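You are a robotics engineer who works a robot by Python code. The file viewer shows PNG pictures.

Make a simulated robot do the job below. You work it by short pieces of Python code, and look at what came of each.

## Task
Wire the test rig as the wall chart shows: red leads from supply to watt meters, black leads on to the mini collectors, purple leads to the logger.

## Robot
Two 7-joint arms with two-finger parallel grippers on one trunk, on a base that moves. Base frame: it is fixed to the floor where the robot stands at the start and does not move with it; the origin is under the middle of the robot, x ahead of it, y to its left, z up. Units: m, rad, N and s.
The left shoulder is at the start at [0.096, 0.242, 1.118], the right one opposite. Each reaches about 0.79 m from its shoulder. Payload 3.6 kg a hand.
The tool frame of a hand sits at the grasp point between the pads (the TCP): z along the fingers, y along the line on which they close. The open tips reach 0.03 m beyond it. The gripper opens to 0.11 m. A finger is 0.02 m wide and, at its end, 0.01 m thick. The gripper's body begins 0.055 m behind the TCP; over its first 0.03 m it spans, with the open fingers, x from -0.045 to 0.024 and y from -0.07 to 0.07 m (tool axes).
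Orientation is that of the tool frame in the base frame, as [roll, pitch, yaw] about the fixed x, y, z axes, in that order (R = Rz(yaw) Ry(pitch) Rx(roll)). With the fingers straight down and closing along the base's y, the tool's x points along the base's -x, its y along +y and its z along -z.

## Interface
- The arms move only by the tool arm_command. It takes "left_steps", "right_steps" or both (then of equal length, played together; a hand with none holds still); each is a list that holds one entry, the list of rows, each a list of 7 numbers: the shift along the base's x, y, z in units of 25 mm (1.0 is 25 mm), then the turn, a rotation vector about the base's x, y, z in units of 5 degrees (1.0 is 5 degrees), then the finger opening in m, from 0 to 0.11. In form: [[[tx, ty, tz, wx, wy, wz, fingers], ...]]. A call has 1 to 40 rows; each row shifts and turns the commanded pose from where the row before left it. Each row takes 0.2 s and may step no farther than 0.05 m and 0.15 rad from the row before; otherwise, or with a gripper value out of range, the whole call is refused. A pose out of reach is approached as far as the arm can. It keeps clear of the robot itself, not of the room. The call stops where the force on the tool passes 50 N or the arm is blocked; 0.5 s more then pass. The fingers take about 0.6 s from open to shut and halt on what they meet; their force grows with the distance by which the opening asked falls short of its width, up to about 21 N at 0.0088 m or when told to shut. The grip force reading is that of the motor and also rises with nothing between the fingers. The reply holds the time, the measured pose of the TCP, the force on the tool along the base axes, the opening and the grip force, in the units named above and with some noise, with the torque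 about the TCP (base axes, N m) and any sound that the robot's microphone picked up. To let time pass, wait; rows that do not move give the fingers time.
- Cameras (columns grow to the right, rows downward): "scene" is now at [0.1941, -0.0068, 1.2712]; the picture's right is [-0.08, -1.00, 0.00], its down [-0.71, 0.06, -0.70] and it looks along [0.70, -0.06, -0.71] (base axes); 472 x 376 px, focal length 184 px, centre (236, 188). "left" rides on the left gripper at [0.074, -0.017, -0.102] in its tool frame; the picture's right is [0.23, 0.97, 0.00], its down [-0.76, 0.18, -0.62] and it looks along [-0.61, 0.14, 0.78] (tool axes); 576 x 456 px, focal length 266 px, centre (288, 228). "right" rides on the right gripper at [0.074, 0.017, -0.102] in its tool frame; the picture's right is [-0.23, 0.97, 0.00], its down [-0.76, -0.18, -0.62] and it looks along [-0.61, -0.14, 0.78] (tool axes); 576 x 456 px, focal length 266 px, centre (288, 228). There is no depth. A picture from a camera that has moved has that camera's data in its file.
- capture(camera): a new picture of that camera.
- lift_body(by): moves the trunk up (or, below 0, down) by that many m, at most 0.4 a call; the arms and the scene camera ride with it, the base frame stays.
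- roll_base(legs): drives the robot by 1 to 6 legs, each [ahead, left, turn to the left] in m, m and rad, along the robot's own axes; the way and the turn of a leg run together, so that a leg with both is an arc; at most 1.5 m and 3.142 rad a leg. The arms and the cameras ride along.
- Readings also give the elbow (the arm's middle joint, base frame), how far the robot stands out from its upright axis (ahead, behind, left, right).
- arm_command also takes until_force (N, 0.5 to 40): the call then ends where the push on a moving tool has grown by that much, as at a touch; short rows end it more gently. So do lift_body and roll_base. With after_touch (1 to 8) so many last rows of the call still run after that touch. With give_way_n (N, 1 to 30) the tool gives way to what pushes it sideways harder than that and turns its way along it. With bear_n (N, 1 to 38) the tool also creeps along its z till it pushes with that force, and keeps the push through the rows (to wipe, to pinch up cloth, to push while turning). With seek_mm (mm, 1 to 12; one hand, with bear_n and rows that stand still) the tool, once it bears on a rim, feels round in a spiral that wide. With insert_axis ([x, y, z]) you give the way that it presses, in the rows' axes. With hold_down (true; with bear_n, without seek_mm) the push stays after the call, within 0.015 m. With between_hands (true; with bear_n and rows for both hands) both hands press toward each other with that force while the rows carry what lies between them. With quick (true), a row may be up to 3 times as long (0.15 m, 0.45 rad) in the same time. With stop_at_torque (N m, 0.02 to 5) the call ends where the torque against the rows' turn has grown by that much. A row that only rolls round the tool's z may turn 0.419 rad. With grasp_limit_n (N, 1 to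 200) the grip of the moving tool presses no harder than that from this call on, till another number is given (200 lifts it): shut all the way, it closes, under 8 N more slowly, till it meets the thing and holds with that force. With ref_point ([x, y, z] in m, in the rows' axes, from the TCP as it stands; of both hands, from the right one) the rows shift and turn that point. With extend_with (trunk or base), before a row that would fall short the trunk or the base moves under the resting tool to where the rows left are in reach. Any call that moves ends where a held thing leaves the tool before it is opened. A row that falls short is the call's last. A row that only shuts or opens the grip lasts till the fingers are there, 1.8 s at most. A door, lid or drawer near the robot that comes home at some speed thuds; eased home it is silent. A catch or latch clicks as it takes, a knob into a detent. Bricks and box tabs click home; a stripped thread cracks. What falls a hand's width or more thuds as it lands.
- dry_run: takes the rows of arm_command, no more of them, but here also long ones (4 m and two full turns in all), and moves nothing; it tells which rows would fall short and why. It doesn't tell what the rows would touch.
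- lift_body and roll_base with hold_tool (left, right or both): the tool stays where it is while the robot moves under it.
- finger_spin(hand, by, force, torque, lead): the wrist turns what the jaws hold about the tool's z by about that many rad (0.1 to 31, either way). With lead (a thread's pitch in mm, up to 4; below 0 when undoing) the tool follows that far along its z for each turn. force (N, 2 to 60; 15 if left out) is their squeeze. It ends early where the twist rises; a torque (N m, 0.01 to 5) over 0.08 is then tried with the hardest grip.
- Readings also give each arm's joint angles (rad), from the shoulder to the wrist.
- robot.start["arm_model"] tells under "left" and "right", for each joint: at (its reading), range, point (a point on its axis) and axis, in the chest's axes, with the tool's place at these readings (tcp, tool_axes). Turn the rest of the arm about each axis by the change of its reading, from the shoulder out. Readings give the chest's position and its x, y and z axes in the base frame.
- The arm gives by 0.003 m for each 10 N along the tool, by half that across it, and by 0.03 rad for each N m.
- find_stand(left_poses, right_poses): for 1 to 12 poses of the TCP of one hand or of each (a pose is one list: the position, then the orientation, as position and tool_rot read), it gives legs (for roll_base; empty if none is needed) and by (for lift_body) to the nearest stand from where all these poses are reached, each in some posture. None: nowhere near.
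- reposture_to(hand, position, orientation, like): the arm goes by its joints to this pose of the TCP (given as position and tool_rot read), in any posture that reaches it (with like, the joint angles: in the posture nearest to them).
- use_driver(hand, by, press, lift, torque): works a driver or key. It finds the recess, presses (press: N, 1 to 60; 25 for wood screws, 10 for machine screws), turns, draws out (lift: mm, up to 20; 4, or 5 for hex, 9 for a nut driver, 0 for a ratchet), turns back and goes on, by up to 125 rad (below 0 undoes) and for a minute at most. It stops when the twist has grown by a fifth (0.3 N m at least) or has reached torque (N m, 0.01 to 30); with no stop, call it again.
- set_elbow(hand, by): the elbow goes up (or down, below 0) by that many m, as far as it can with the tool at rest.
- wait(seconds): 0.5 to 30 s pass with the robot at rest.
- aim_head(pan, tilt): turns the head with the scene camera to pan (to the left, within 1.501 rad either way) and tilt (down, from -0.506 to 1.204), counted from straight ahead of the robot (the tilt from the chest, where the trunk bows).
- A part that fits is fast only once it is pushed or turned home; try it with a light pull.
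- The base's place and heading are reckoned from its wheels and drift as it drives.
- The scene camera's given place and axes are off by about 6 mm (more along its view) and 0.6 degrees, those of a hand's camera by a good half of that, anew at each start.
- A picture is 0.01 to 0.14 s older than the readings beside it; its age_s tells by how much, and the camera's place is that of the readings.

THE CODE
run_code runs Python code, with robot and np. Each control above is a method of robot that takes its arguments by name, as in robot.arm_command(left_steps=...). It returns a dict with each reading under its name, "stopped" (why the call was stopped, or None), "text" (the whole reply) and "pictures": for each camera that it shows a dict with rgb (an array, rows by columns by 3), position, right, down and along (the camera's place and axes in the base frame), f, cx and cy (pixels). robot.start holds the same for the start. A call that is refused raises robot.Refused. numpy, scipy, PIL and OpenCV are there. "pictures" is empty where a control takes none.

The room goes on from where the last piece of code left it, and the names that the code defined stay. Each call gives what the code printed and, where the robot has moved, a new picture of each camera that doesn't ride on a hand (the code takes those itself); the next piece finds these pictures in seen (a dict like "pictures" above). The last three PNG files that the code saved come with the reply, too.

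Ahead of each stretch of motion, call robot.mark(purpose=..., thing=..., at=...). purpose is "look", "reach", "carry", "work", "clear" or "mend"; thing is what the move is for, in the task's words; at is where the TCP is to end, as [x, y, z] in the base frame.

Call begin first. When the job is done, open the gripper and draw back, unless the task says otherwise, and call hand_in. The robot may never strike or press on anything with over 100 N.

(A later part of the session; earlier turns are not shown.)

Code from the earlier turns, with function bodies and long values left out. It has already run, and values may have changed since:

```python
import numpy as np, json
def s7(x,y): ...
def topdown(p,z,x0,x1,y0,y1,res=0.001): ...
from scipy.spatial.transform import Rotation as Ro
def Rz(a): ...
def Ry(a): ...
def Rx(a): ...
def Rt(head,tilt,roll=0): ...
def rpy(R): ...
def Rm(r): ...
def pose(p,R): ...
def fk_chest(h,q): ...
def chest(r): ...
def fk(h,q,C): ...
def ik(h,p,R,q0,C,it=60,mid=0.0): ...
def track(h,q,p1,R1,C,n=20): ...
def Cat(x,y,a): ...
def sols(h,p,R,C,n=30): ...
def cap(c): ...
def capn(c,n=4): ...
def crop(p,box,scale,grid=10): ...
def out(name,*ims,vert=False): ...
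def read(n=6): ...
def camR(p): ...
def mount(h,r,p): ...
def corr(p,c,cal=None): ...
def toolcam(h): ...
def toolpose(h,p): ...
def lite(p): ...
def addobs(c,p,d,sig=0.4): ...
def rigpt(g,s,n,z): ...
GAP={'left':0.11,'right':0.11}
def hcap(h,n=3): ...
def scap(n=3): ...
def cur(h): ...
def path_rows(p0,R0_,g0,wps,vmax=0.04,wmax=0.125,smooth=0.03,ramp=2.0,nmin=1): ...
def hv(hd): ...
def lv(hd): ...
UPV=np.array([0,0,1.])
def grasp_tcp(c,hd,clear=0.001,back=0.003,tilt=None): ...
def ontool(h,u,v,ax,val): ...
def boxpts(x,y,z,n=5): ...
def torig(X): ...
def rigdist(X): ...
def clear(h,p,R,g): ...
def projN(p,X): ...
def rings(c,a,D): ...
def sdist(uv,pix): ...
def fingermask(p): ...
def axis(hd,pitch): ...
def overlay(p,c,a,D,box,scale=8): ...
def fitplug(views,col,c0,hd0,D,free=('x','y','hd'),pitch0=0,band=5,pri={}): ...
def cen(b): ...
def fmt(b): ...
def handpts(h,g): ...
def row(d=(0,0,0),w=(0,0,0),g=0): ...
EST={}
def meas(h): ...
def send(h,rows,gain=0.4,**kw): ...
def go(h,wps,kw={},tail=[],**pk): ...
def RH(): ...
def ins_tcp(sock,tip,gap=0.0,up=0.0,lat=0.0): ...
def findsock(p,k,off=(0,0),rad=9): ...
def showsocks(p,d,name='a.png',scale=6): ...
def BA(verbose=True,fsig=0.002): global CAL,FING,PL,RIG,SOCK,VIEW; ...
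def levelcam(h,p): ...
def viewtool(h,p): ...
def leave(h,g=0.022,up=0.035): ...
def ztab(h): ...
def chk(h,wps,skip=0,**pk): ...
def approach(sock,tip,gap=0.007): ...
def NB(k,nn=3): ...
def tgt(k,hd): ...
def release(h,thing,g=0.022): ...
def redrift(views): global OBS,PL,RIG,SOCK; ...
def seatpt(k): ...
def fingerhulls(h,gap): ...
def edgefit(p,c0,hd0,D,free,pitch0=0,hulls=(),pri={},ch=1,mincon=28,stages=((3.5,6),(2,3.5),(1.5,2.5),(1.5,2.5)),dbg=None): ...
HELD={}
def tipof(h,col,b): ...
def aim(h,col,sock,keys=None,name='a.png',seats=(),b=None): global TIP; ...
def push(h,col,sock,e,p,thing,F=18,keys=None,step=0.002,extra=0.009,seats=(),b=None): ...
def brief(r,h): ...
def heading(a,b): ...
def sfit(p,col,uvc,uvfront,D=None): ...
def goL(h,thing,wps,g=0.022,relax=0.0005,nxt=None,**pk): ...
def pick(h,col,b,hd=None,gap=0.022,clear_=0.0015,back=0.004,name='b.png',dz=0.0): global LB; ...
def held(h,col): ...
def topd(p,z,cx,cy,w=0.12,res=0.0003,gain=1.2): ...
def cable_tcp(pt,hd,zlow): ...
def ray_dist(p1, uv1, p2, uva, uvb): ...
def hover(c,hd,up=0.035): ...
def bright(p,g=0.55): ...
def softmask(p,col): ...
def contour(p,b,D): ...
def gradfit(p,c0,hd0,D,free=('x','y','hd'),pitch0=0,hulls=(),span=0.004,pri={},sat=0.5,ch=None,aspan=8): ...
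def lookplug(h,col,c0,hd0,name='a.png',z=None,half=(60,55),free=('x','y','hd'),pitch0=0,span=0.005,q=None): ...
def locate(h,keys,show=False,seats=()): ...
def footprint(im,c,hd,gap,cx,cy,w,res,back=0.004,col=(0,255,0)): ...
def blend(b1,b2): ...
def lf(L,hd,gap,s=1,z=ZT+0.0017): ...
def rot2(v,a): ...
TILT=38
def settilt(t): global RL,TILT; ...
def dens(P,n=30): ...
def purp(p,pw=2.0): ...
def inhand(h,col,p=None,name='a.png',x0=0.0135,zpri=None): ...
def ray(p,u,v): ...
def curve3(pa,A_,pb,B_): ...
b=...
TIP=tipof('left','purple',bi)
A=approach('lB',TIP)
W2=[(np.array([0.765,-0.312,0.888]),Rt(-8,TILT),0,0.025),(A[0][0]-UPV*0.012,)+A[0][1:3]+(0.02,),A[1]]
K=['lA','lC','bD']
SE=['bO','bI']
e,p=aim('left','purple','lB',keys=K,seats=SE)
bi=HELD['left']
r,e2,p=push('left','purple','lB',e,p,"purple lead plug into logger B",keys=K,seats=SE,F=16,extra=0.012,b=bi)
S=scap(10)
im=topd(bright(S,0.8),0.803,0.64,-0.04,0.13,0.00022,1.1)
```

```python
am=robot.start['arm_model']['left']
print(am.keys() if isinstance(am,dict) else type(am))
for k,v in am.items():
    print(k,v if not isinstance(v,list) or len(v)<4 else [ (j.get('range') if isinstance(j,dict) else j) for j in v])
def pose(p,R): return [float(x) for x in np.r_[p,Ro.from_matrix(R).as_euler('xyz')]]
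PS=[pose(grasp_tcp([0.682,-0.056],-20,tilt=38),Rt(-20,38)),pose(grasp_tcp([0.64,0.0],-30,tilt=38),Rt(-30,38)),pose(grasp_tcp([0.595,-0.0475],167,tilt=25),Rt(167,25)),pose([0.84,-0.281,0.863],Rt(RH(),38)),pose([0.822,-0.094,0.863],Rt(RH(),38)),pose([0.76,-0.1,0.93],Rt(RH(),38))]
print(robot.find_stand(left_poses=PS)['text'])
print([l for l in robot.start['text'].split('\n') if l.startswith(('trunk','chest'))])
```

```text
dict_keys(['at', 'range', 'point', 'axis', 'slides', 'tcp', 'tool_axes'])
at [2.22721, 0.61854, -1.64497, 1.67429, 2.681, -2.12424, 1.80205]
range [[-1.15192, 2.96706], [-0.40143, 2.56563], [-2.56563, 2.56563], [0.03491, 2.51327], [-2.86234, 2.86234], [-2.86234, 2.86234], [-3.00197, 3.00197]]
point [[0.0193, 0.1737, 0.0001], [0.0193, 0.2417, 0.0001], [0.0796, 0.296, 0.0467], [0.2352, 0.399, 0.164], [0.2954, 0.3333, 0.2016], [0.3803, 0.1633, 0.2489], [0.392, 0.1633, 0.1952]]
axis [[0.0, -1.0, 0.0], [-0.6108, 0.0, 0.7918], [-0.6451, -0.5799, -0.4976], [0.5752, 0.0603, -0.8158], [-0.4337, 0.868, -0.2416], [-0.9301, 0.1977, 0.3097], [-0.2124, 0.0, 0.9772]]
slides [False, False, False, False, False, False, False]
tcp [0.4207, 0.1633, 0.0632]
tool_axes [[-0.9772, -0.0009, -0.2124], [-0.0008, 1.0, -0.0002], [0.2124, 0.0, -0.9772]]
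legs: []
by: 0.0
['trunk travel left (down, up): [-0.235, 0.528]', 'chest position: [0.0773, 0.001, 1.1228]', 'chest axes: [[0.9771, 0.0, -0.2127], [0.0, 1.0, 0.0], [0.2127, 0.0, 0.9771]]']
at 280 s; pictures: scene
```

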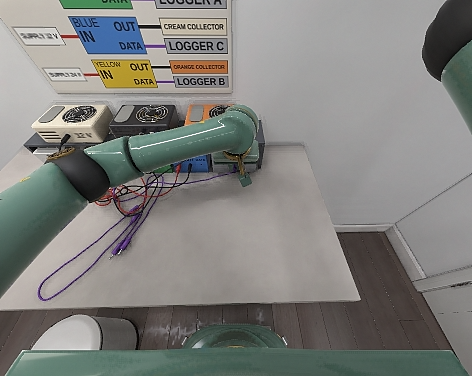

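```python
bP2a=sfit(S,'purple',(116,250),(108.5,259))
c=cen(bP2a);hd=-195
GAP['left']=0.02
p0,R0_=EST['left']
hov=hover(c,hd,0.03)+hv(hd)*0.028
W=[leave('left',0.02),(np.array([0.77,-0.29,0.93]),Rt(-20,TILT),0.02,0.035),(np.array([0.68,-0.21,0.935]),Rt(-85,TILT),0.018),(np.array([0.61,-0.10,0.91]),Rt(-160,TILT),0.016),(hov,Rt(hd,TILT),0.016,0.025)]
ok=chk('left',W,skip=2,wmax=0.14);GAP['left']=0.0
if ok:
    r=goL('left',"purple lead plug in logger B",W,g=0.02,nxt=("purple lead plug",grasp_tcp(c,hd)),wmax=0.14)
    H=hcap('left',6);S=scap(6)
    out('a.png',topd(bright(H,0.7),0.804,0.60,-0.05,0.05,0.000125,1.0),crop(bright(H,0.7),(220,0,420,200),4))
    out('b.png',crop(S,(0,100,280,310),4))
```

```text
scene fit [ 0.5945 -0.0484  0.804 ] hd 166.6 (160.9) rms 0.36 rig [ 0.034 -0.253]
rows 29 | body-rig [26, 35, 48, 63, 79, 93, 102, 106, 110, 115, 122, 128, 136, 143, 144, 144, 145, 147, 140, 131, 124, 119, 117, 117, 114, 113, 116, 117, 117] | finger-rig [5, 13, 27, 42, 60, 75, 86, 96, 106, 117, 129, 141, 153, 163, 169, 174, 180, 186, 191, 196, 201, 206, 212, 217, 221, 222, 222, 223, 224] | table [0.1001 0.031 ] | every row is in reach
t=282.0 stop=None pos=[0.8524, -0.3159, 0.8653] F=[-0.5, 0.0, 0.1] M=[0.0, 0.0, -0.01] gap=0.0200 grip=0.1 q=[1.44, 0.18, -1.36, 1.55, 1.42, -1.93, 1.93] el=[0.65, -0.06, 1.01] 
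  track err mm [ 1.5 -2.  -0.2] deg [-0.42 -0.43 -0.46]
t=288.1 stop=None pos=[0.5851, -0.0469, 0.8613] F=[-0.4, -0.5, -0.2] M=[0.04, 0.0, -0.03] gap=0.0164 grip=0.2 q=[1.29, 1.09, -1.29, 2.22, 2.55, -2.44, -1.4] el=[0.49, 0.16, 1.04] 
  track err mm [-0.5 -0.3  1. ] deg [ 0.25  0.56 -0.37]
at 288 s; pictures: scene, a.png, b.png
```

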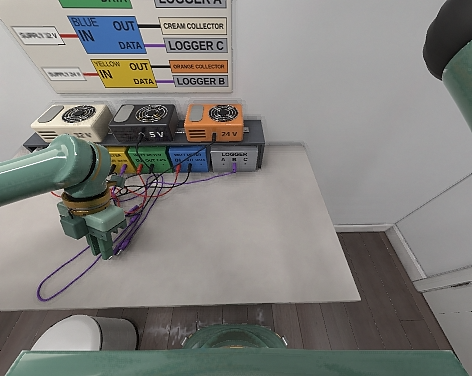

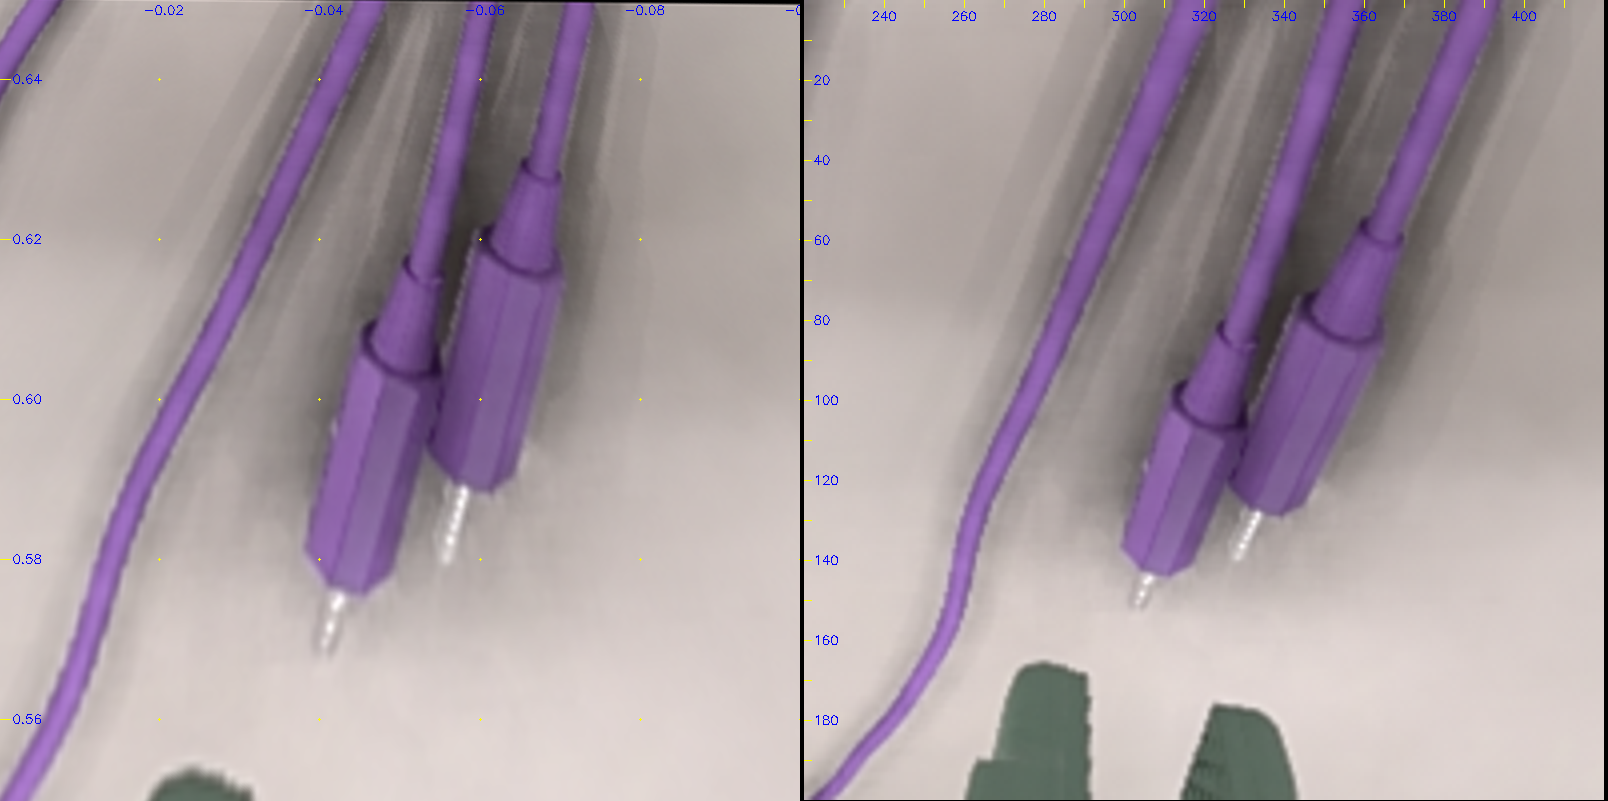

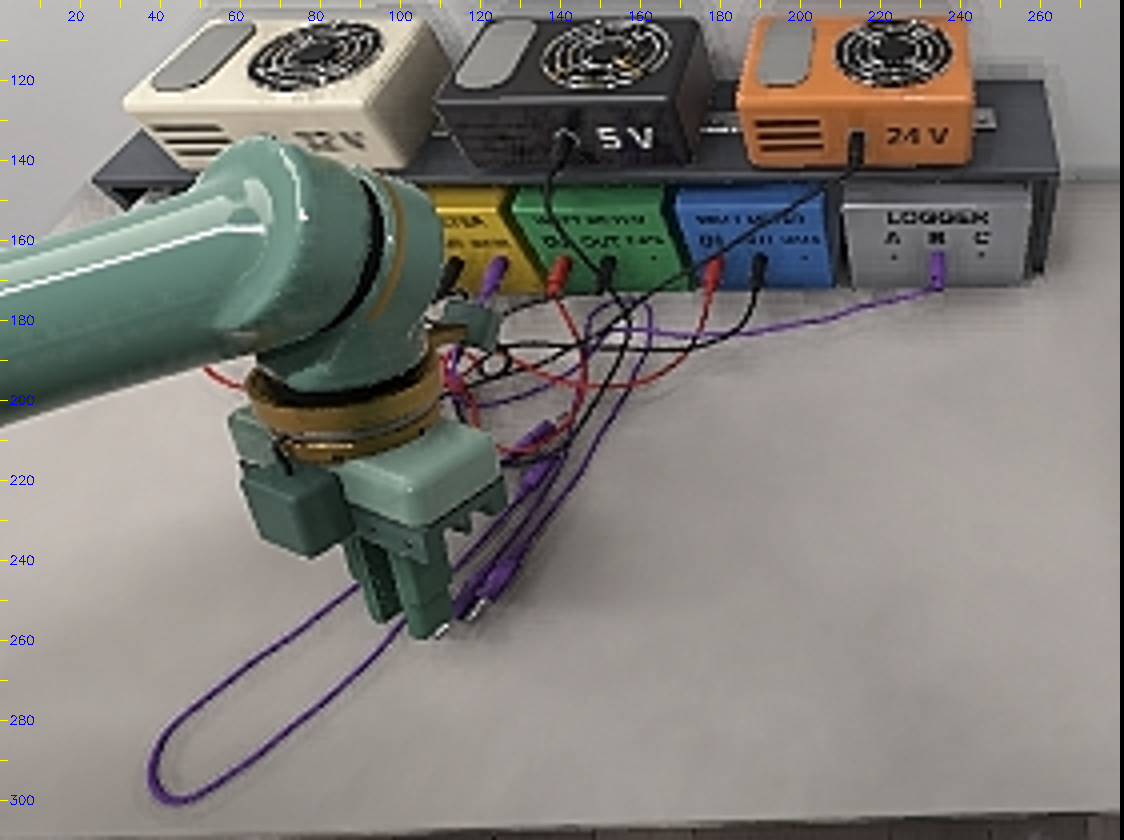

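```python
b,q=lookplug('left','purple',np.array([0.594,-0.0475]),166)
hd=b['hd']-360 if b['hd']>90 else b['hd'];LB=0.025
g=grasp_tcp(cen(b),hd,clear=0.0013,back=0.003)
R=Rt(hd,TILT);g0=g+hv(hd)*0.029
W=[(g0+UPV*0.01,R,0.015,0.015),(g0-hv(hd)*0.001,R,0.015,0.008),(g+hv(hd)*0.012,R,0.015,0.006),(g,R,0.015,0.006)]
robot.mark(purpose="reach",thing="purple lead plug",at=g.tolist())
print(np.round(g0+R@np.array([0.01,0.0075,0.03]),4))
r=go('left',W,ramp=1.5)
H=hcap('left',6);S=scap(6)
out('a.png',topd(bright(H,0.7),0.804,0.62,-0.06,0.05,0.000125,1.0),crop(bright(H,0.7),(220,40,420,240),4))
out('b.png',crop(S,(80,190,180,280),8))
```

```text
plug [ 0.5953 -0.0474  0.804 ] hd 165.0 pitch 0.0 rms 0.29 score 0.00
[ 0.5737 -0.0494  0.7998]
t=290.3 stop=None pos=[0.6071, -0.0523, 0.831] F=[0.3, -0.7, 1.6] M=[0.01, 0.03, -0.01] gap=0.0158 grip=0.0 q=[1.22, 1.02, -1.27, 2.11, 2.44, -2.41, -1.47] el=[0.5, 0.15, 1.02] 
  track err mm [ 0.5 -0.8 -0.2] deg [ 0.33  0.4  -0.38]
at 290 s; pictures: scene, a.png, b.png
```

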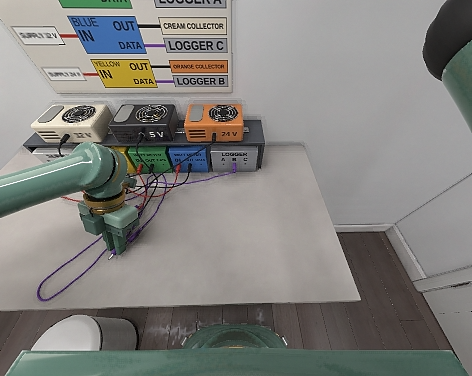

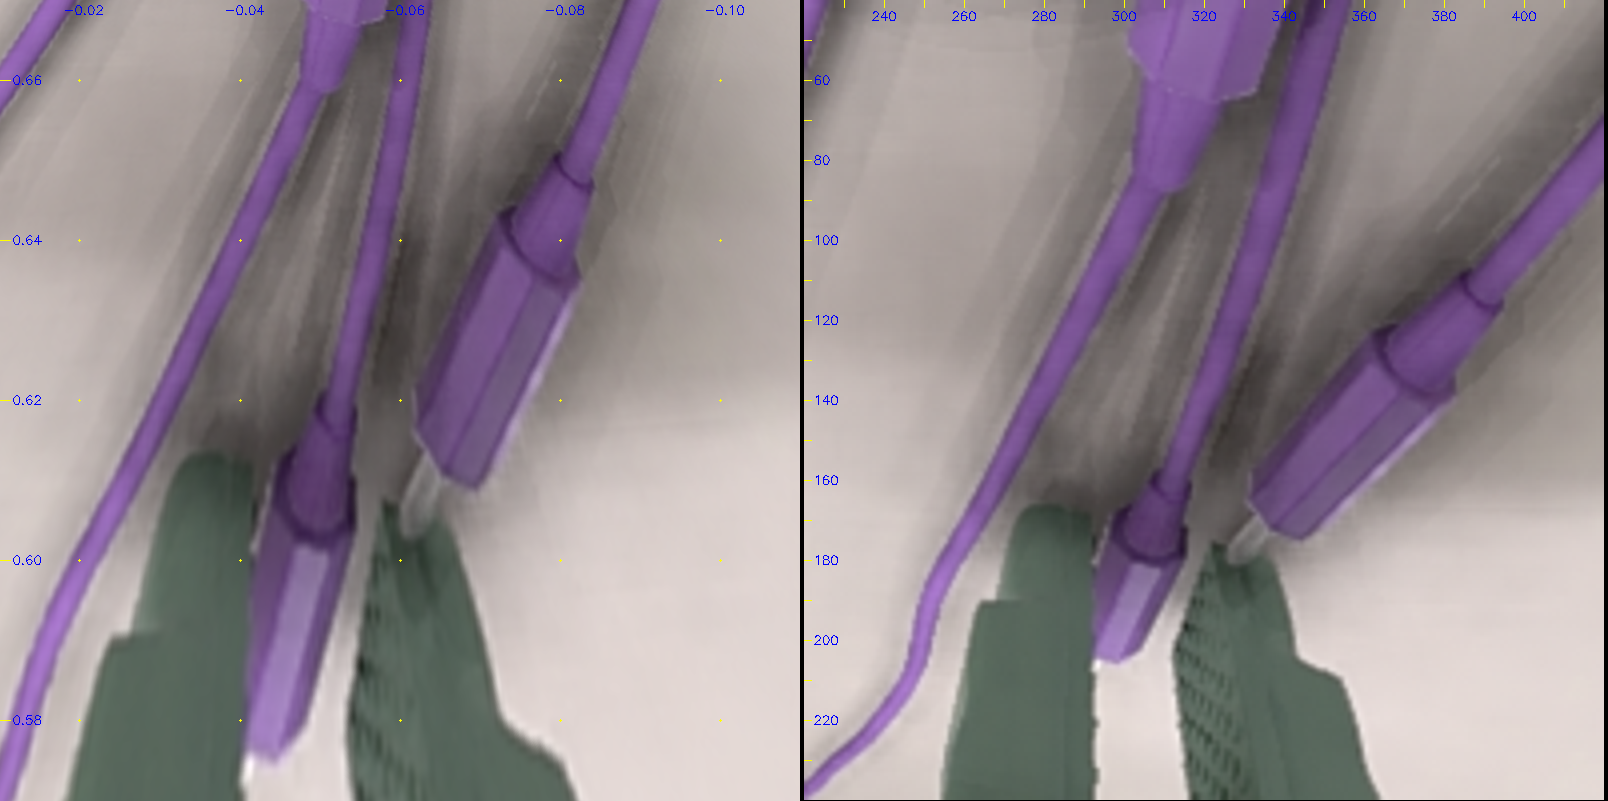

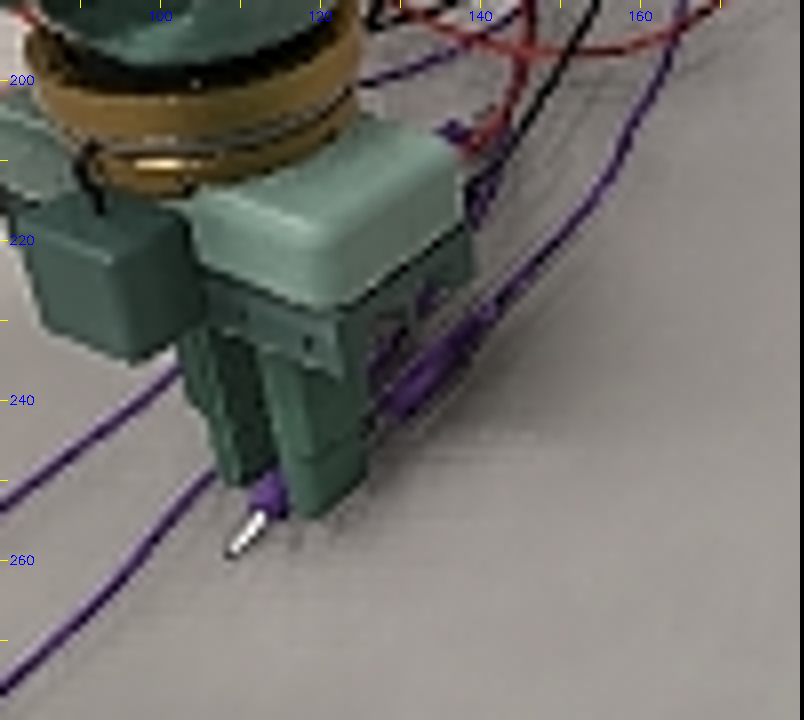

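```python
r=send('left',[row(g=0.012),row(g=0),row(g=0)])
bi=inhand('left','purple',name='c.png');print(held('left','purple'))
if held('left','purple'):
    TIP=tipof('left','purple',bi);A=approach('lC',TIP);p0=EST['left'][0]
    W=[(p0+np.array([0.0,0.0,0.035]),Rt(hd+3,TILT),0,0.025),(np.array([0.635,-0.09,0.905]),Rt(-150,TILT),0,0.035),(np.array([0.69,-0.22,0.905]),Rt(-80,TILT),0,0.035),(np.array([0.765,-0.335,0.895]),Rt(-15,TILT),0,0.035)]+A
    if chk('left',W,wmax=0.14):
        robot.mark(purpose="carry",thing="purple lead plug to logger C",at=A[1][0].tolist())
        r=go('left',W,wmax=0.14)
        K=['lA','bD'];SE=['bO','bI']
        e,p=aim('left','purple','lC',keys=K,seats=SE)
        S=scap(6);out('b.png',crop(S,(0,100,280,310),5))
```

```text
t=291.3 stop=None pos=[0.6076, -0.0525, 0.8311] F=[-1.3, 0.5, 2.3] M=[-0.02, 0.05, 0.01] gap=0.0100 grip=21.1 q=[1.22, 1.02, -1.27, 2.11, 2.43, -2.41, -1.47] el=[0.5, 0.15, 1.02] 
  track err mm [-0.3 -0.4  0.9] deg [ 0.17 -0.17  0.2 ]
  in hand x 0.0123 z -0.0268 pitch -1.2 score 0.67
True
rows 31 | body-rig [93, 95, 97, 94, 93, 95, 98, 101, 107, 116, 126, 131, 131, 131, 131, 132, 132, 127, 122, 119, 116, 114, 110, 105, 98, 89, 79, 69, 58, 50, 47] | finger-rig [204, 204, 204, 203, 201, 196, 192, 188, 184, 180, 176, 173, 169, 166, 162, 158, 151, 143, 134, 125, 116, 108, 100, 92, 83, 71, 58, 47, 36, 28, 25] | table [0.0734 0.0045] | every row is in reach
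t=297.9 stop=None pos=[0.8313, -0.3489, 0.8663] F=[-0.2, 0.4, 0.0] M=[-0.03, -0.03, -0.02] gap=0.0100 grip=20.8 q=[1.58, 0.12, -1.57, 1.56, 1.5, -1.82, 2.05] el=[0.66, -0.08, 1.05] 
  track err mm [-0.9  1.   1. ] deg [0.01 0.14 0.02]
  located by ['lA', 'bD', 'bO', 'bI'] shift mm [-1.3 -0.4 -0.6] mrad [0.1 0.4 0.2] res px [-0.  -0.  -0.  -0.1  0.6 -0.3 -0.2  0.8]
  in hand x 0.0123 z -0.0268 pitch -1.4 score 0.69
  tip - socket (s,n,z) mm [ 0.82 -9.03 -0.24] pitch -1.7 yaw -0.0
at 298 s; pictures: scene, c.png, a.png, b.png
```

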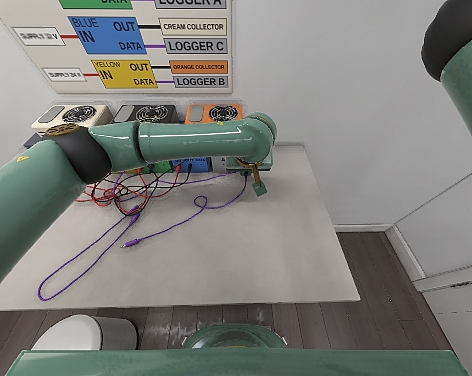

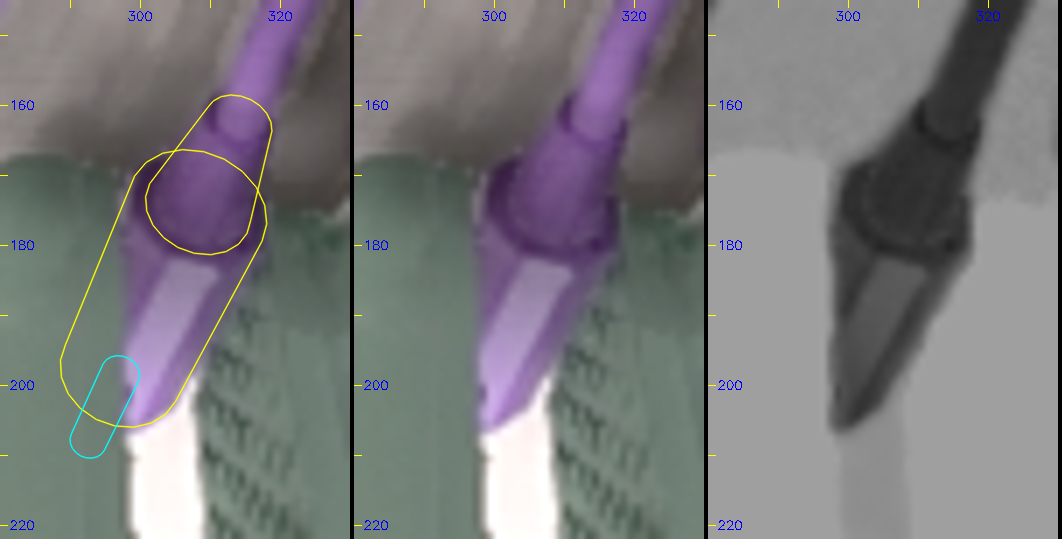

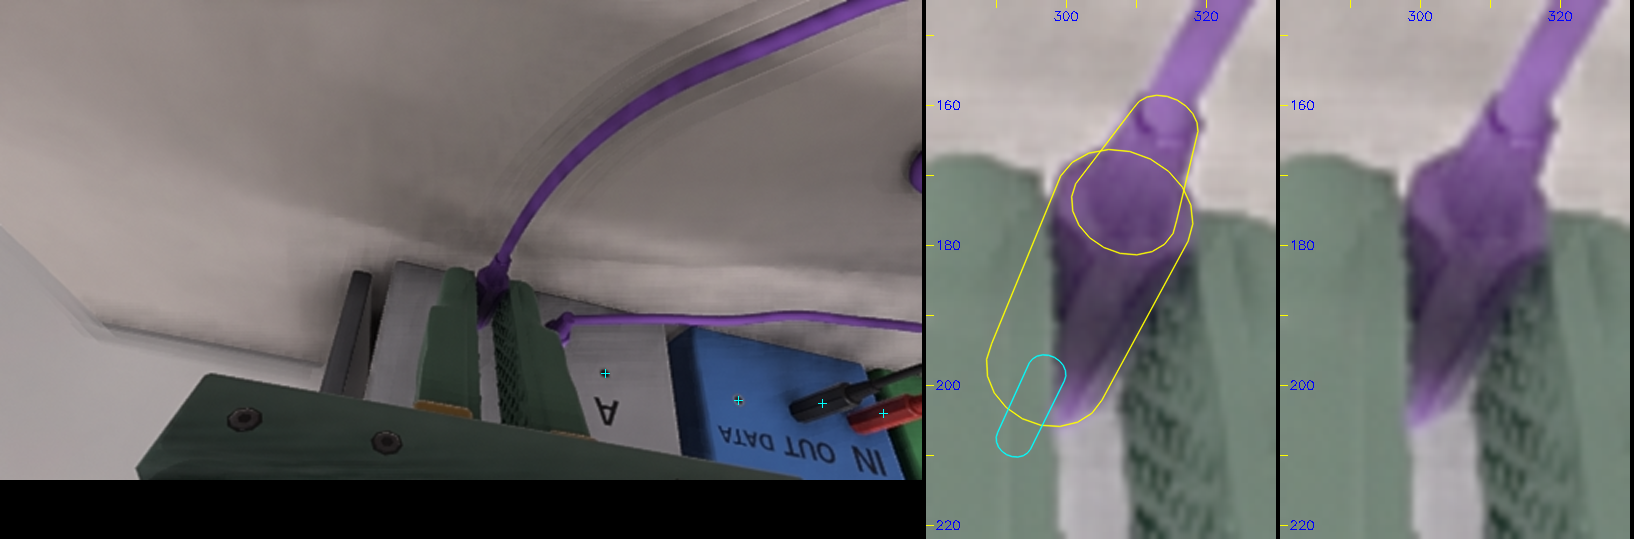

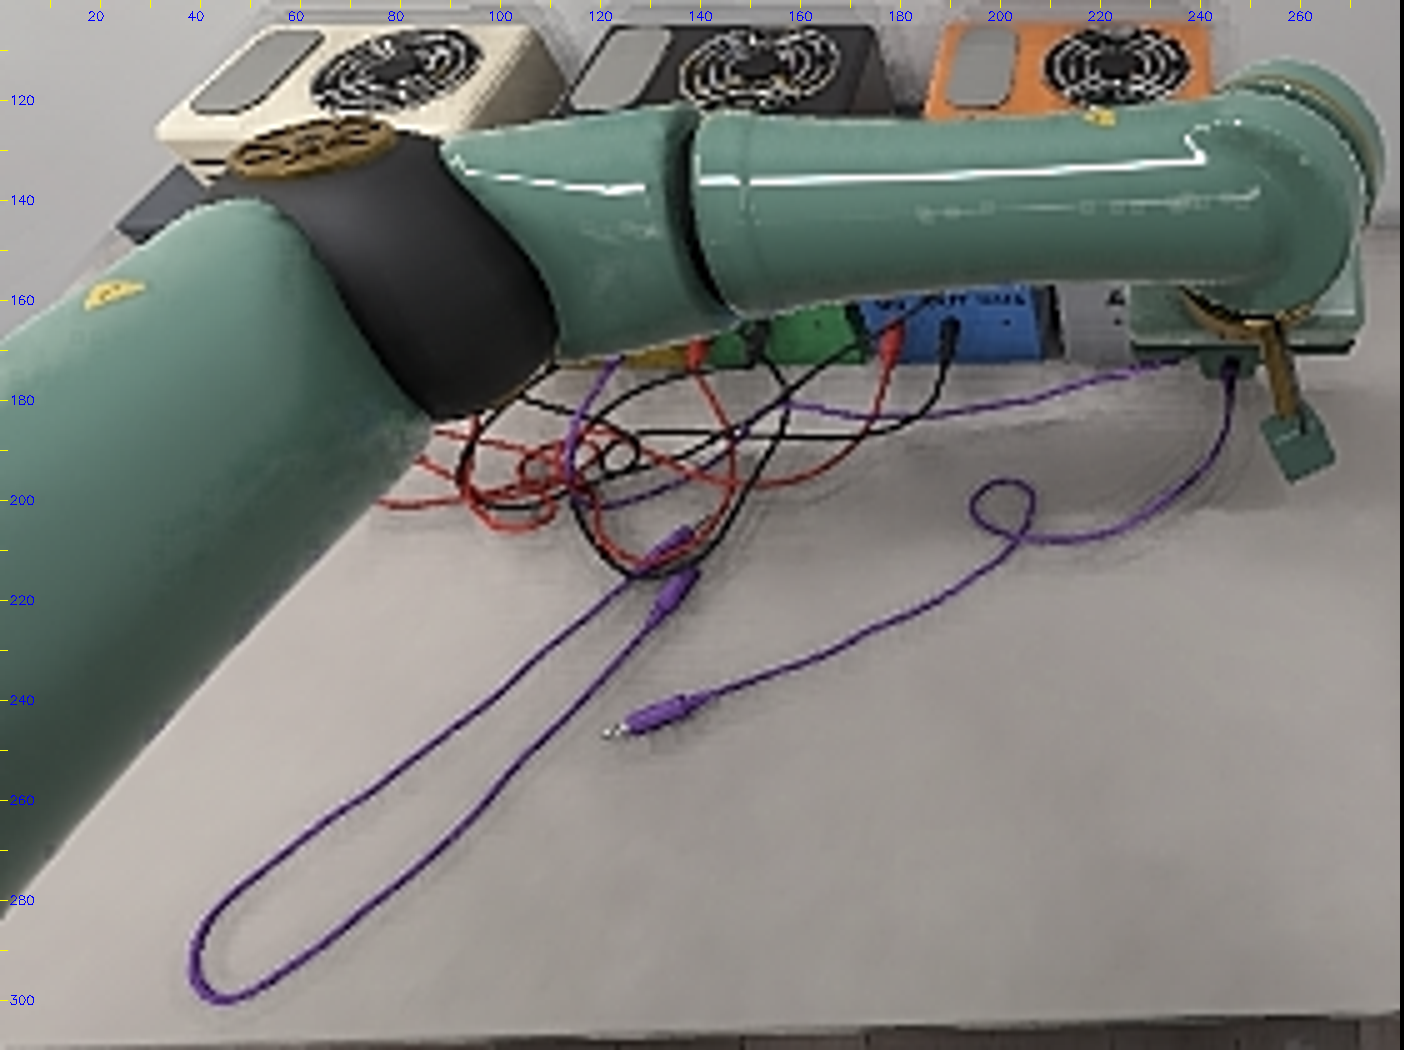

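```python
bi=dict(HELD['left']);bi['pitch']=-0.9
e,p=aim('left','purple','lC',keys=K,seats=SE,b=bi)
r,e2,p=push('left','purple','lC',e,p,"purple lead plug into logger C",keys=K,seats=SE,F=16,extra=0.012,b=bi)
S=scap(10);out('b.png',crop(S,(100,190,220,270),10))
```

```text
located by ['lA', 'bD', 'bO', 'bI'] shift mm [-1.3 -0.3 -0.6] mrad [0.1 0.4 0.1] res px [-0.  -0.  -0.  -0.1  0.6 -0.3 -0.2  0.8]
  in hand x 0.0124 z -0.0269 pitch -1.4 score 0.68
  tip - socket (s,n,z) mm [ 0.84 -9.   -0.01] pitch -1.1 yaw -0.0
t=301.7 stop=stopped in row 17 (left hand): the force on the tool changed by as much as was asked; the commanded pose now l pos=[0.8536, -0.3475, 0.8662] F=[-6.0, 1.4, 2.9] M=[0.07, 0.04, 0.04] gap=0.0100 grip=20.3 q=[1.58, 0.09, -1.54, 1.44, 1.5, -1.77, 1.94] el=[0.66, -0.09, 1.05] ['heard: snap']
  located by ['lA', 'bD', 'bO'] shift mm [ 1.6 -0.5  0.1] mrad [-0.2 -0.2 -0.4] res px [ 0.1  0.1 -0.2 -0.1  0.3  0.1]
  in hand x 0.0116 z -0.0267 pitch 0.6 score 0.65
  tip - socket (s,n,z) mm [ 0.12 14.73 -0.71] pitch -1.6 yaw -0.1
at 302 s; pictures: scene, a.png, b.png
```

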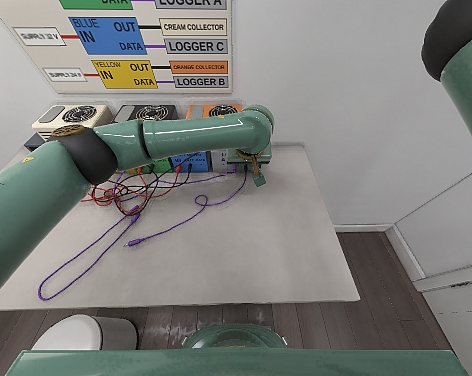

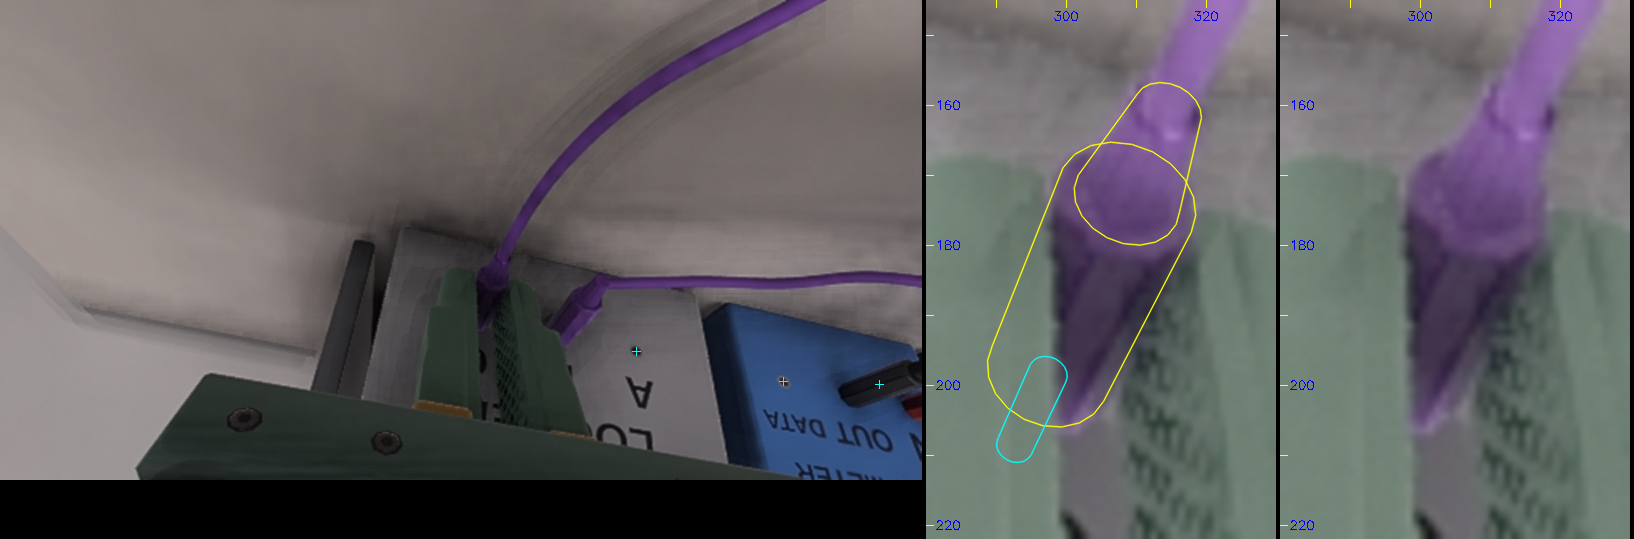

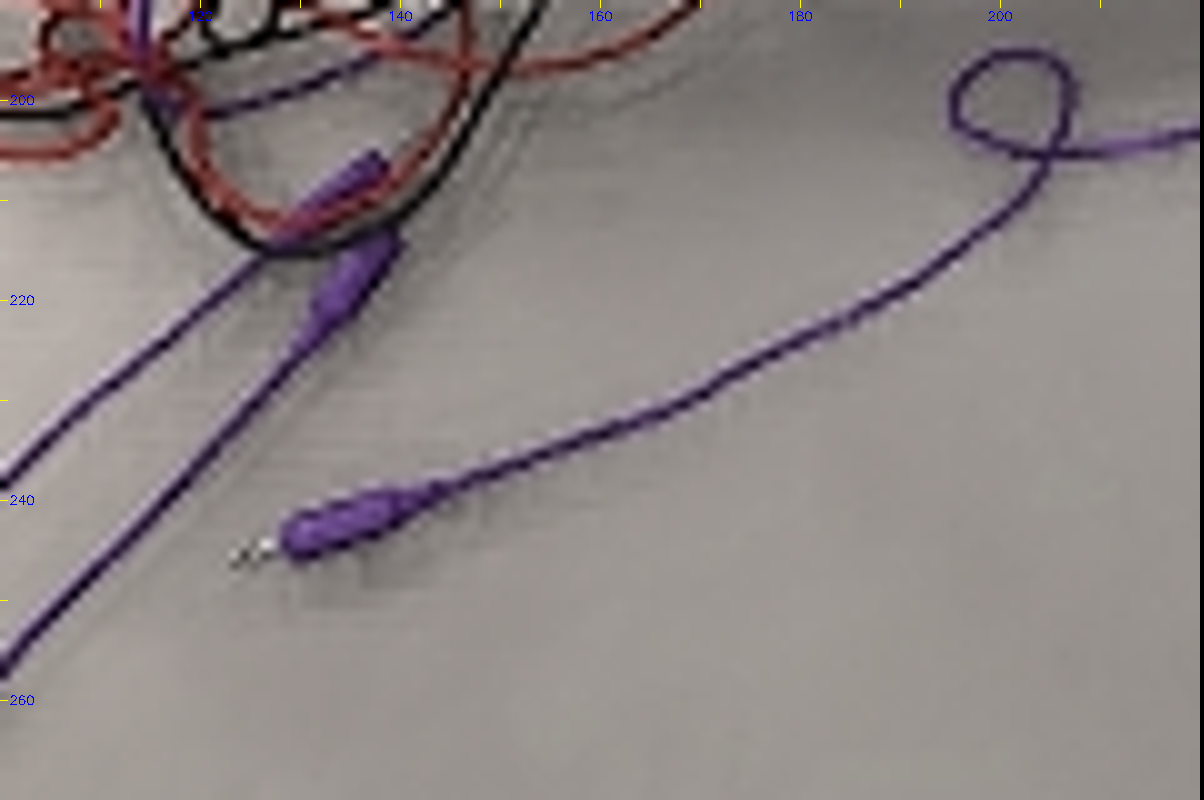

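```python
bP2b=sfit(S,'purple',(134,242.3),(124,246))
c=cen(bP2b);LB=0.025
p0,R0_=EST['left']
def planP2b(t,hd):
    settilt(t)
    return [leave('left',0.02),(np.array([0.775,-0.32,0.925]),Rt(-20,25),0.02,0.035),(np.array([0.70,-0.24,0.93]),Rt(-90,25),0.022),(np.array([0.645,-0.15,0.91]),Rt(-180,(25+t)/2),0.024),(hover(c,hd,0.035),Rt(hd,TILT),0.024,0.025)]
for t,hd in ((38,bP2b['hd']-360+8),(33,bP2b['hd']-360+10),(25,bP2b['hd']-360+8)):
    GAP['left']=0.02;W=planP2b(t,hd);print(t,hd)
    ok=chk('left',W+[(grasp_tcp(c,hd),Rt(hd,TILT),0.024)],skip=2,wmax=0.14)
GAP['left']=0.0
```

```text
scene fit [ 0.6151 -0.0826  0.804 ] hd 116.9 (118.2) rms 0.25 rig [-0.002 -0.236]
38 -235.09558974102742
rows 35 | body-rig [28, 36, 48, 62, 78, 90, 96, 98, 100, 103, 107, 111, 117, 122, 122, 120, 118, 116, 108, 96, 86, 79, 75, 73, 74, 77, 78, 76, 75, 78, 84, 95, 107, 113, 114] | finger-rig [7, 15, 28, 43, 59, 73, 81, 88, 96, 104, 113, 122, 132, 140, 145, 148, 152, 156, 159, 162, 165, 168, 172, 177, 182, 183, 180, 178, 176, 175, 176, 178, 180, 183, 184] | table [0.0399 0.001 ] | every row is in reach
33 -233.09558974102742
rows 35 | body-rig [28, 36, 48, 62, 77, 89, 96, 98, 100, 103, 106, 111, 116, 122, 122, 120, 119, 118, 110, 98, 89, 81, 76, 74, 75, 78, 82, 83, 81, 82, 87, 96, 105, 111, 112] | finger-rig [7, 15, 28, 43, 58, 72, 81, 88, 96, 104, 112, 121, 131, 139, 144, 148, 152, 156, 159, 162, 166, 169, 173, 178, 183, 186, 184, 181, 179, 178, 178, 180, 182, 184, 185] | table [0.0519 0.001 ] | every row is in reach
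25 -235.09558974102742
rows 35 | body-rig [28, 36, 48, 62, 78, 90, 96, 98, 100, 103, 107, 111, 117, 122, 122, 121, 120, 120, 110, 99, 90, 83, 78, 77, 78, 82, 86, 87, 92, 95, 100, 109, 116, 120, 120] | finger-rig [7, 15, 28, 43, 59, 72, 81, 88, 96, 104, 113, 122, 132, 139, 144, 148, 152, 157, 160, 164, 168, 172, 176, 182, 188, 189, 187, 185, 184, 184, 184, 186, 188, 190, 191] | table [0.0701 0.001 ] | every row is in reach
at 302 s; pictures: scene
```

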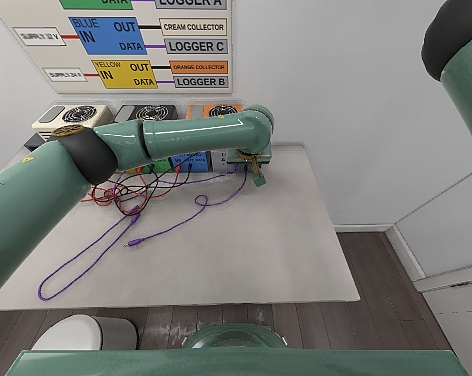

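```python
hd=bP2b['hd']-360+5
W=planP2b(33,hd);GAP['left']=0.02
ok=chk('left',W+[(grasp_tcp(c,hd),Rt(hd,TILT),0.024)],skip=2,wmax=0.14);GAP['left']=0.0
if ok:
    r=goL('left',"purple lead plug in logger C",W,g=0.02,nxt=("purple lead plug",grasp_tcp(c,hd)),wmax=0.14)
    b,q=lookplug('left','purple',c,bP2b['hd'])
    S=scap(6);out('b.png',crop(S,(0,100,280,310),4))
```

```text
rows 35 | body-rig [28, 36, 49, 63, 78, 90, 97, 98, 100, 103, 107, 112, 118, 122, 122, 120, 118, 118, 106, 95, 86, 79, 75, 74, 76, 80, 82, 83, 82, 86, 93, 104, 115, 122, 122] | finger-rig [7, 16, 29, 44, 60, 73, 82, 89, 97, 105, 114, 123, 133, 140, 145, 149, 153, 157, 160, 164, 167, 170, 175, 180, 186, 185, 182, 180, 179, 179, 180, 182, 185, 188, 188] | table [0.0519 0.001 ] | every row is in reach
t=302.6 stop=None pos=[0.8545, -0.3465, 0.8654] F=[0.1, -0.7, 0.5] M=[-0.02, -0.03, 0.0] gap=0.0200 grip=0.0 q=[1.58, 0.1, -1.55, 1.46, 1.48, -1.77, 1.96] el=[0.66, -0.09, 1.05] 
  track err mm [ 1.2  0.8 -0.2] deg [ 0.03 -0.58 -0.  ]
t=310.1 stop=None pos=[0.6264, -0.1032, 0.8645] F=[0.2, 0.6, 0.2] M=[0.02, -0.01, 0.01] gap=0.0230 grip=0.0 q=[1.76, 0.67, -1.85, 2.12, 2.52, -2.4, -1.84] el=[0.61, 0.08, 1.1] 
  track err mm [-0.8 -1.2 -0.2] deg [ 0.59  0.21 -0.11]
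  plug [ 0.6134 -0.08    0.804 ] hd 116.5 pitch 0.0 rms 0.08 score 0.00
at 310 s; pictures: scene, a.png, b.png
```

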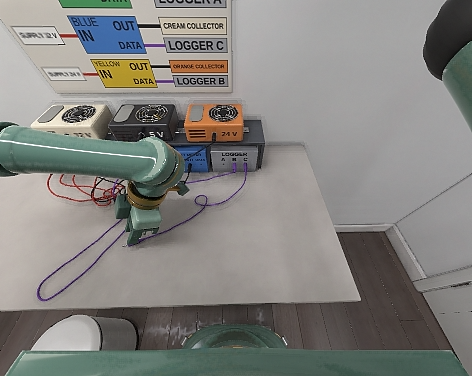

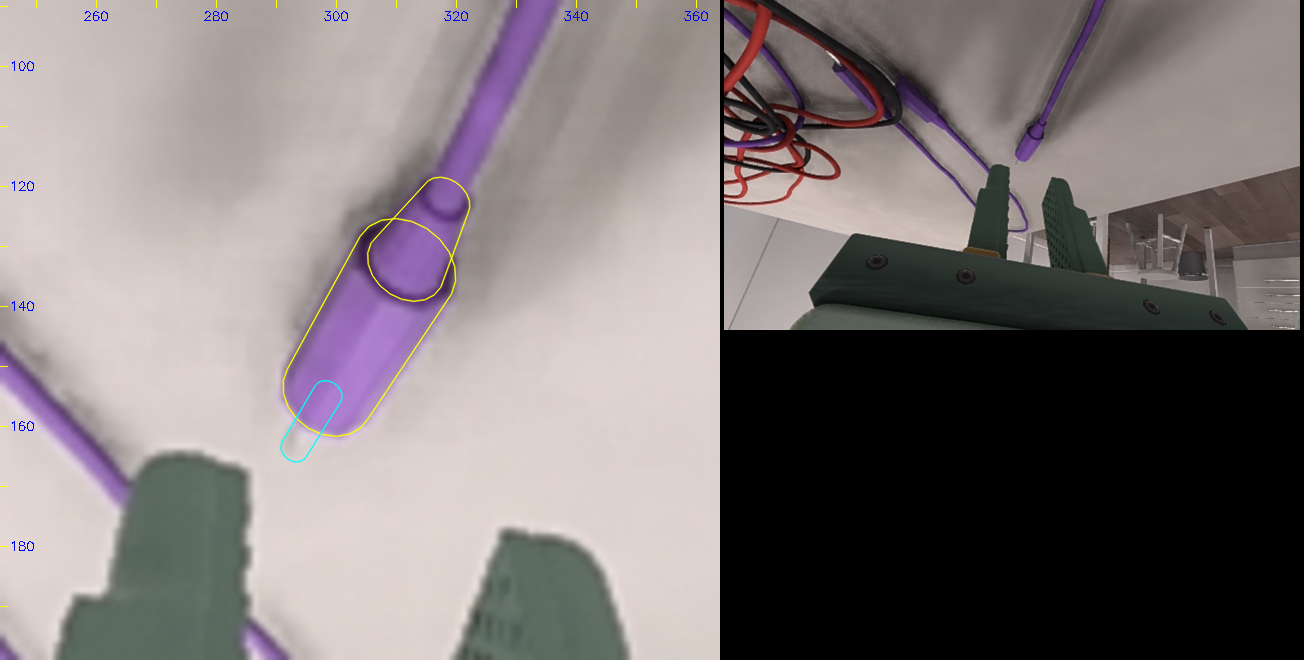

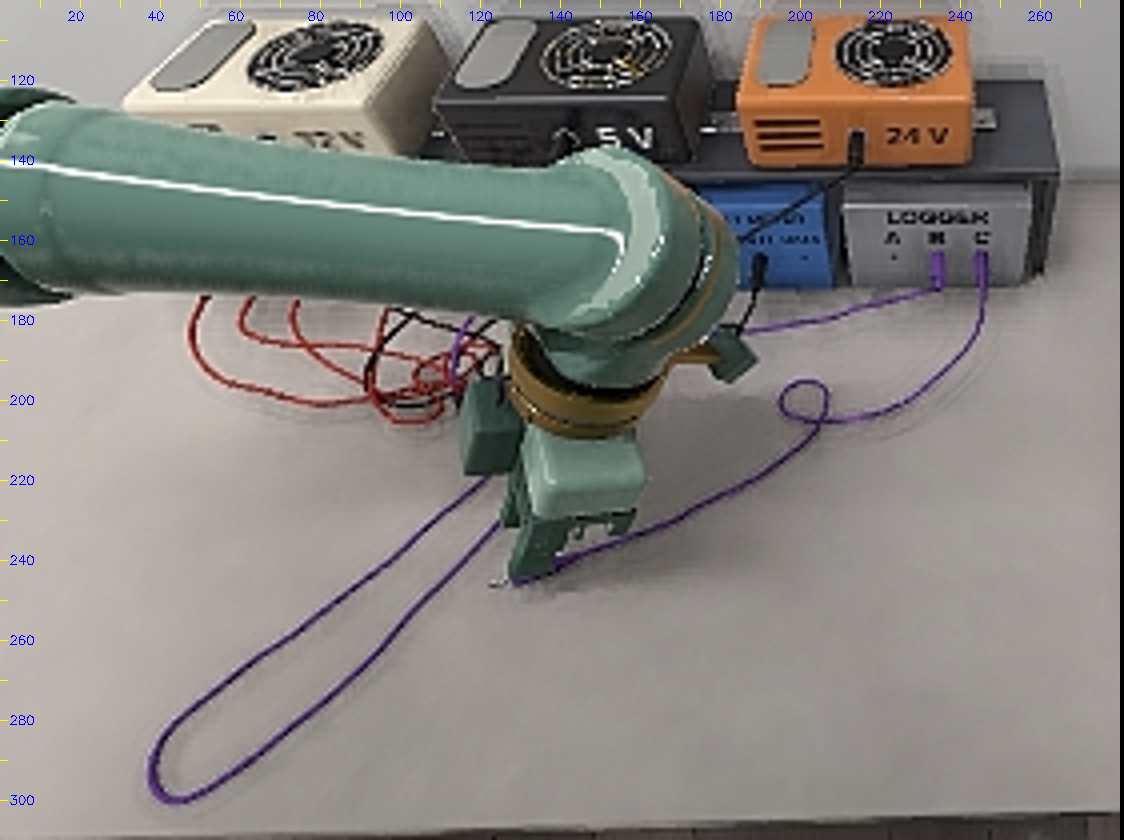

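```python
CP3=curve3(p,[(385,177),(420,177),(460,177),(500,176),(540,173),(570,175)],S,[(234,172.5),(215,176),(200,180),(185,183),(172,183),(158,181)])
print(np.round(CP3,3),np.round(torig(CP3[:,:3])[:,:2]-torig(SOCK['bD'])[:2],3))
robot.mark(purpose="reach",thing="purple lead plug",at=grasp_tcp(cen(b),hd).tolist())
bi=pick('left','purple',b,hd=b['hd']+3,gap=0.02,clear_=0.0012,back=0.0035,name='c.png');print(held('left','purple'),0.804-EST['left'][0][2])
TIP=tipof('left','purple',bi);p0=EST['left'][0];fin=ins_tcp(SOCK['bD'],TIP,gap=0.007)
W=[(p0+np.array([0.003,-0.005,0.04]),Rt(-236,TILT),0,0.025),(np.array([0.645,-0.16,0.93]),Rt(-180,27),0,0.035),(np.array([0.69,-0.22,0.945]),Rt(-90,25),0,0.035),(np.array([0.745,-0.222,0.915]),Rt(-10,28),0,0.035),
   (ins_tcp(SOCK['bD'],TIP,gap=0.018,up=0.022),Rt(RH(),TILT),0,0.025),(fin,Rt(RH(),TILT),0,0.012)]
print(np.round([w[0] for w in W],3));ok=chk('left',W,wmax=0.14)
```

```text
[[ 0.839 -0.309  0.836  0.108]
 [ 0.837 -0.287  0.83   0.078]
 [ 0.836 -0.258  0.821  0.036]
 [ 0.83  -0.234  0.816  0.054]
 [ 0.825 -0.204  0.807  0.035]
 [ 0.818 -0.19   0.809  0.034]] [[-0.098 -0.037]
 [-0.076 -0.036]
 [-0.048 -0.034]
 [-0.023 -0.038]
 [ 0.007 -0.04 ]
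 [ 0.023 -0.045]]
t=312.5 stop=None pos=[0.6209, -0.0953, 0.8296] F=[-0.8, 0.4, 2.9] M=[0.04, -0.01, 0.03] gap=0.0101 grip=20.4 q=[1.64, 0.69, -1.84, 2.12, 2.38, -2.4, -1.88] el=[0.6, 0.08, 1.07] 
  track err mm [ 0.6 -1.5 -0.8] deg [ 0.36  0.22 -0.1 ]
  in hand x 0.0132 z -0.0253 pitch -1.9 score 0.63
True -0.025997142605396206
[[ 0.624 -0.099  0.87 ]
 [ 0.645 -0.16   0.93 ]
 [ 0.69  -0.22   0.945]
 [ 0.745 -0.222  0.915]
 [ 0.807 -0.214  0.886]
 [ 0.818 -0.213  0.864]]
rows 37 | body-rig [127, 122, 113, 102, 96, 93, 89, 86, 85, 80, 78, 79, 82, 88, 96, 107, 119, 128, 129, 130, 132, 132, 130, 126, 124, 122, 122, 122, 121, 119, 114, 101, 84, 71, 63, 59, 58] | finger-rig [197, 194, 192, 190, 188, 188, 189, 191, 194, 196, 193, 187, 183, 179, 176, 173, 171, 170, 167, 164, 160, 156, 148, 140, 132, 124, 118, 111, 105, 100, 92, 75, 53, 37, 28, 24, 23] | table [0.0543 0.0038] | every row is in reach
at 313 s; pictures: scene, c.png
```

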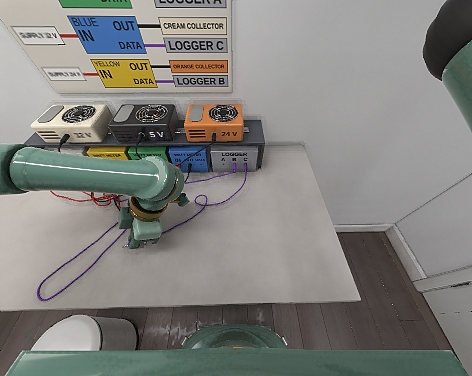

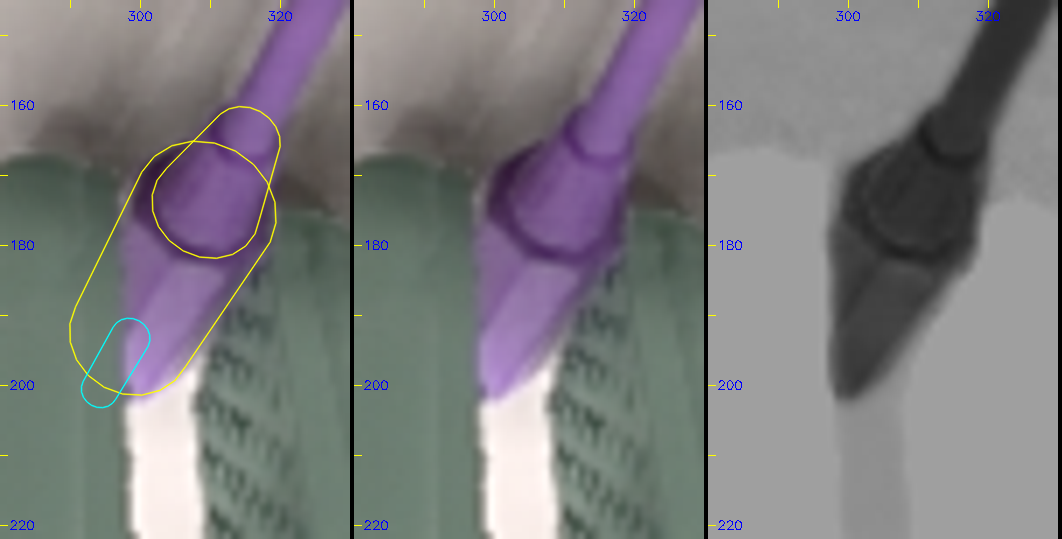

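```python
robot.mark(purpose="carry",thing="purple lead plug to blue meter DATA",at=fin.tolist())
r=go('left',W,wmax=0.14)
K=['lA','gD'];SE=['bI','gO','gI']
e,p=aim('left','purple','bD',keys=K,seats=SE)
S=scap(6);out('b.png',crop(S,(0,100,280,310),4))
```

```text
t=320.3 stop=None pos=[0.8188, -0.2104, 0.8628] F=[-0.2, -0.3, -0.2] M=[-0.04, 0.05, -0.01] gap=0.0101 grip=20.6 q=[1.96, 0.45, -2.11, 1.94, 1.28, -1.32, 2.15] el=[0.64, 0.02, 1.16] 
  track err mm [ 1.4  2.5 -0.6] deg [ 0.1  -0.09 -0.05]
  located by ['lA', 'gD', 'gO'] shift mm [-1.  -1.2 -0.9] mrad [-1.   0.3  0.1] res px [-0.1  0.1  0.  -0.   0.1 -0.6]
  in hand x 0.0137 z -0.0255 pitch -1.7 score 0.50
  tip - socket (s,n,z) mm [ 1.43 -5.63 -1.44] pitch -1.6 yaw 0.0
at 320 s; pictures: scene, a.png, b.png
```

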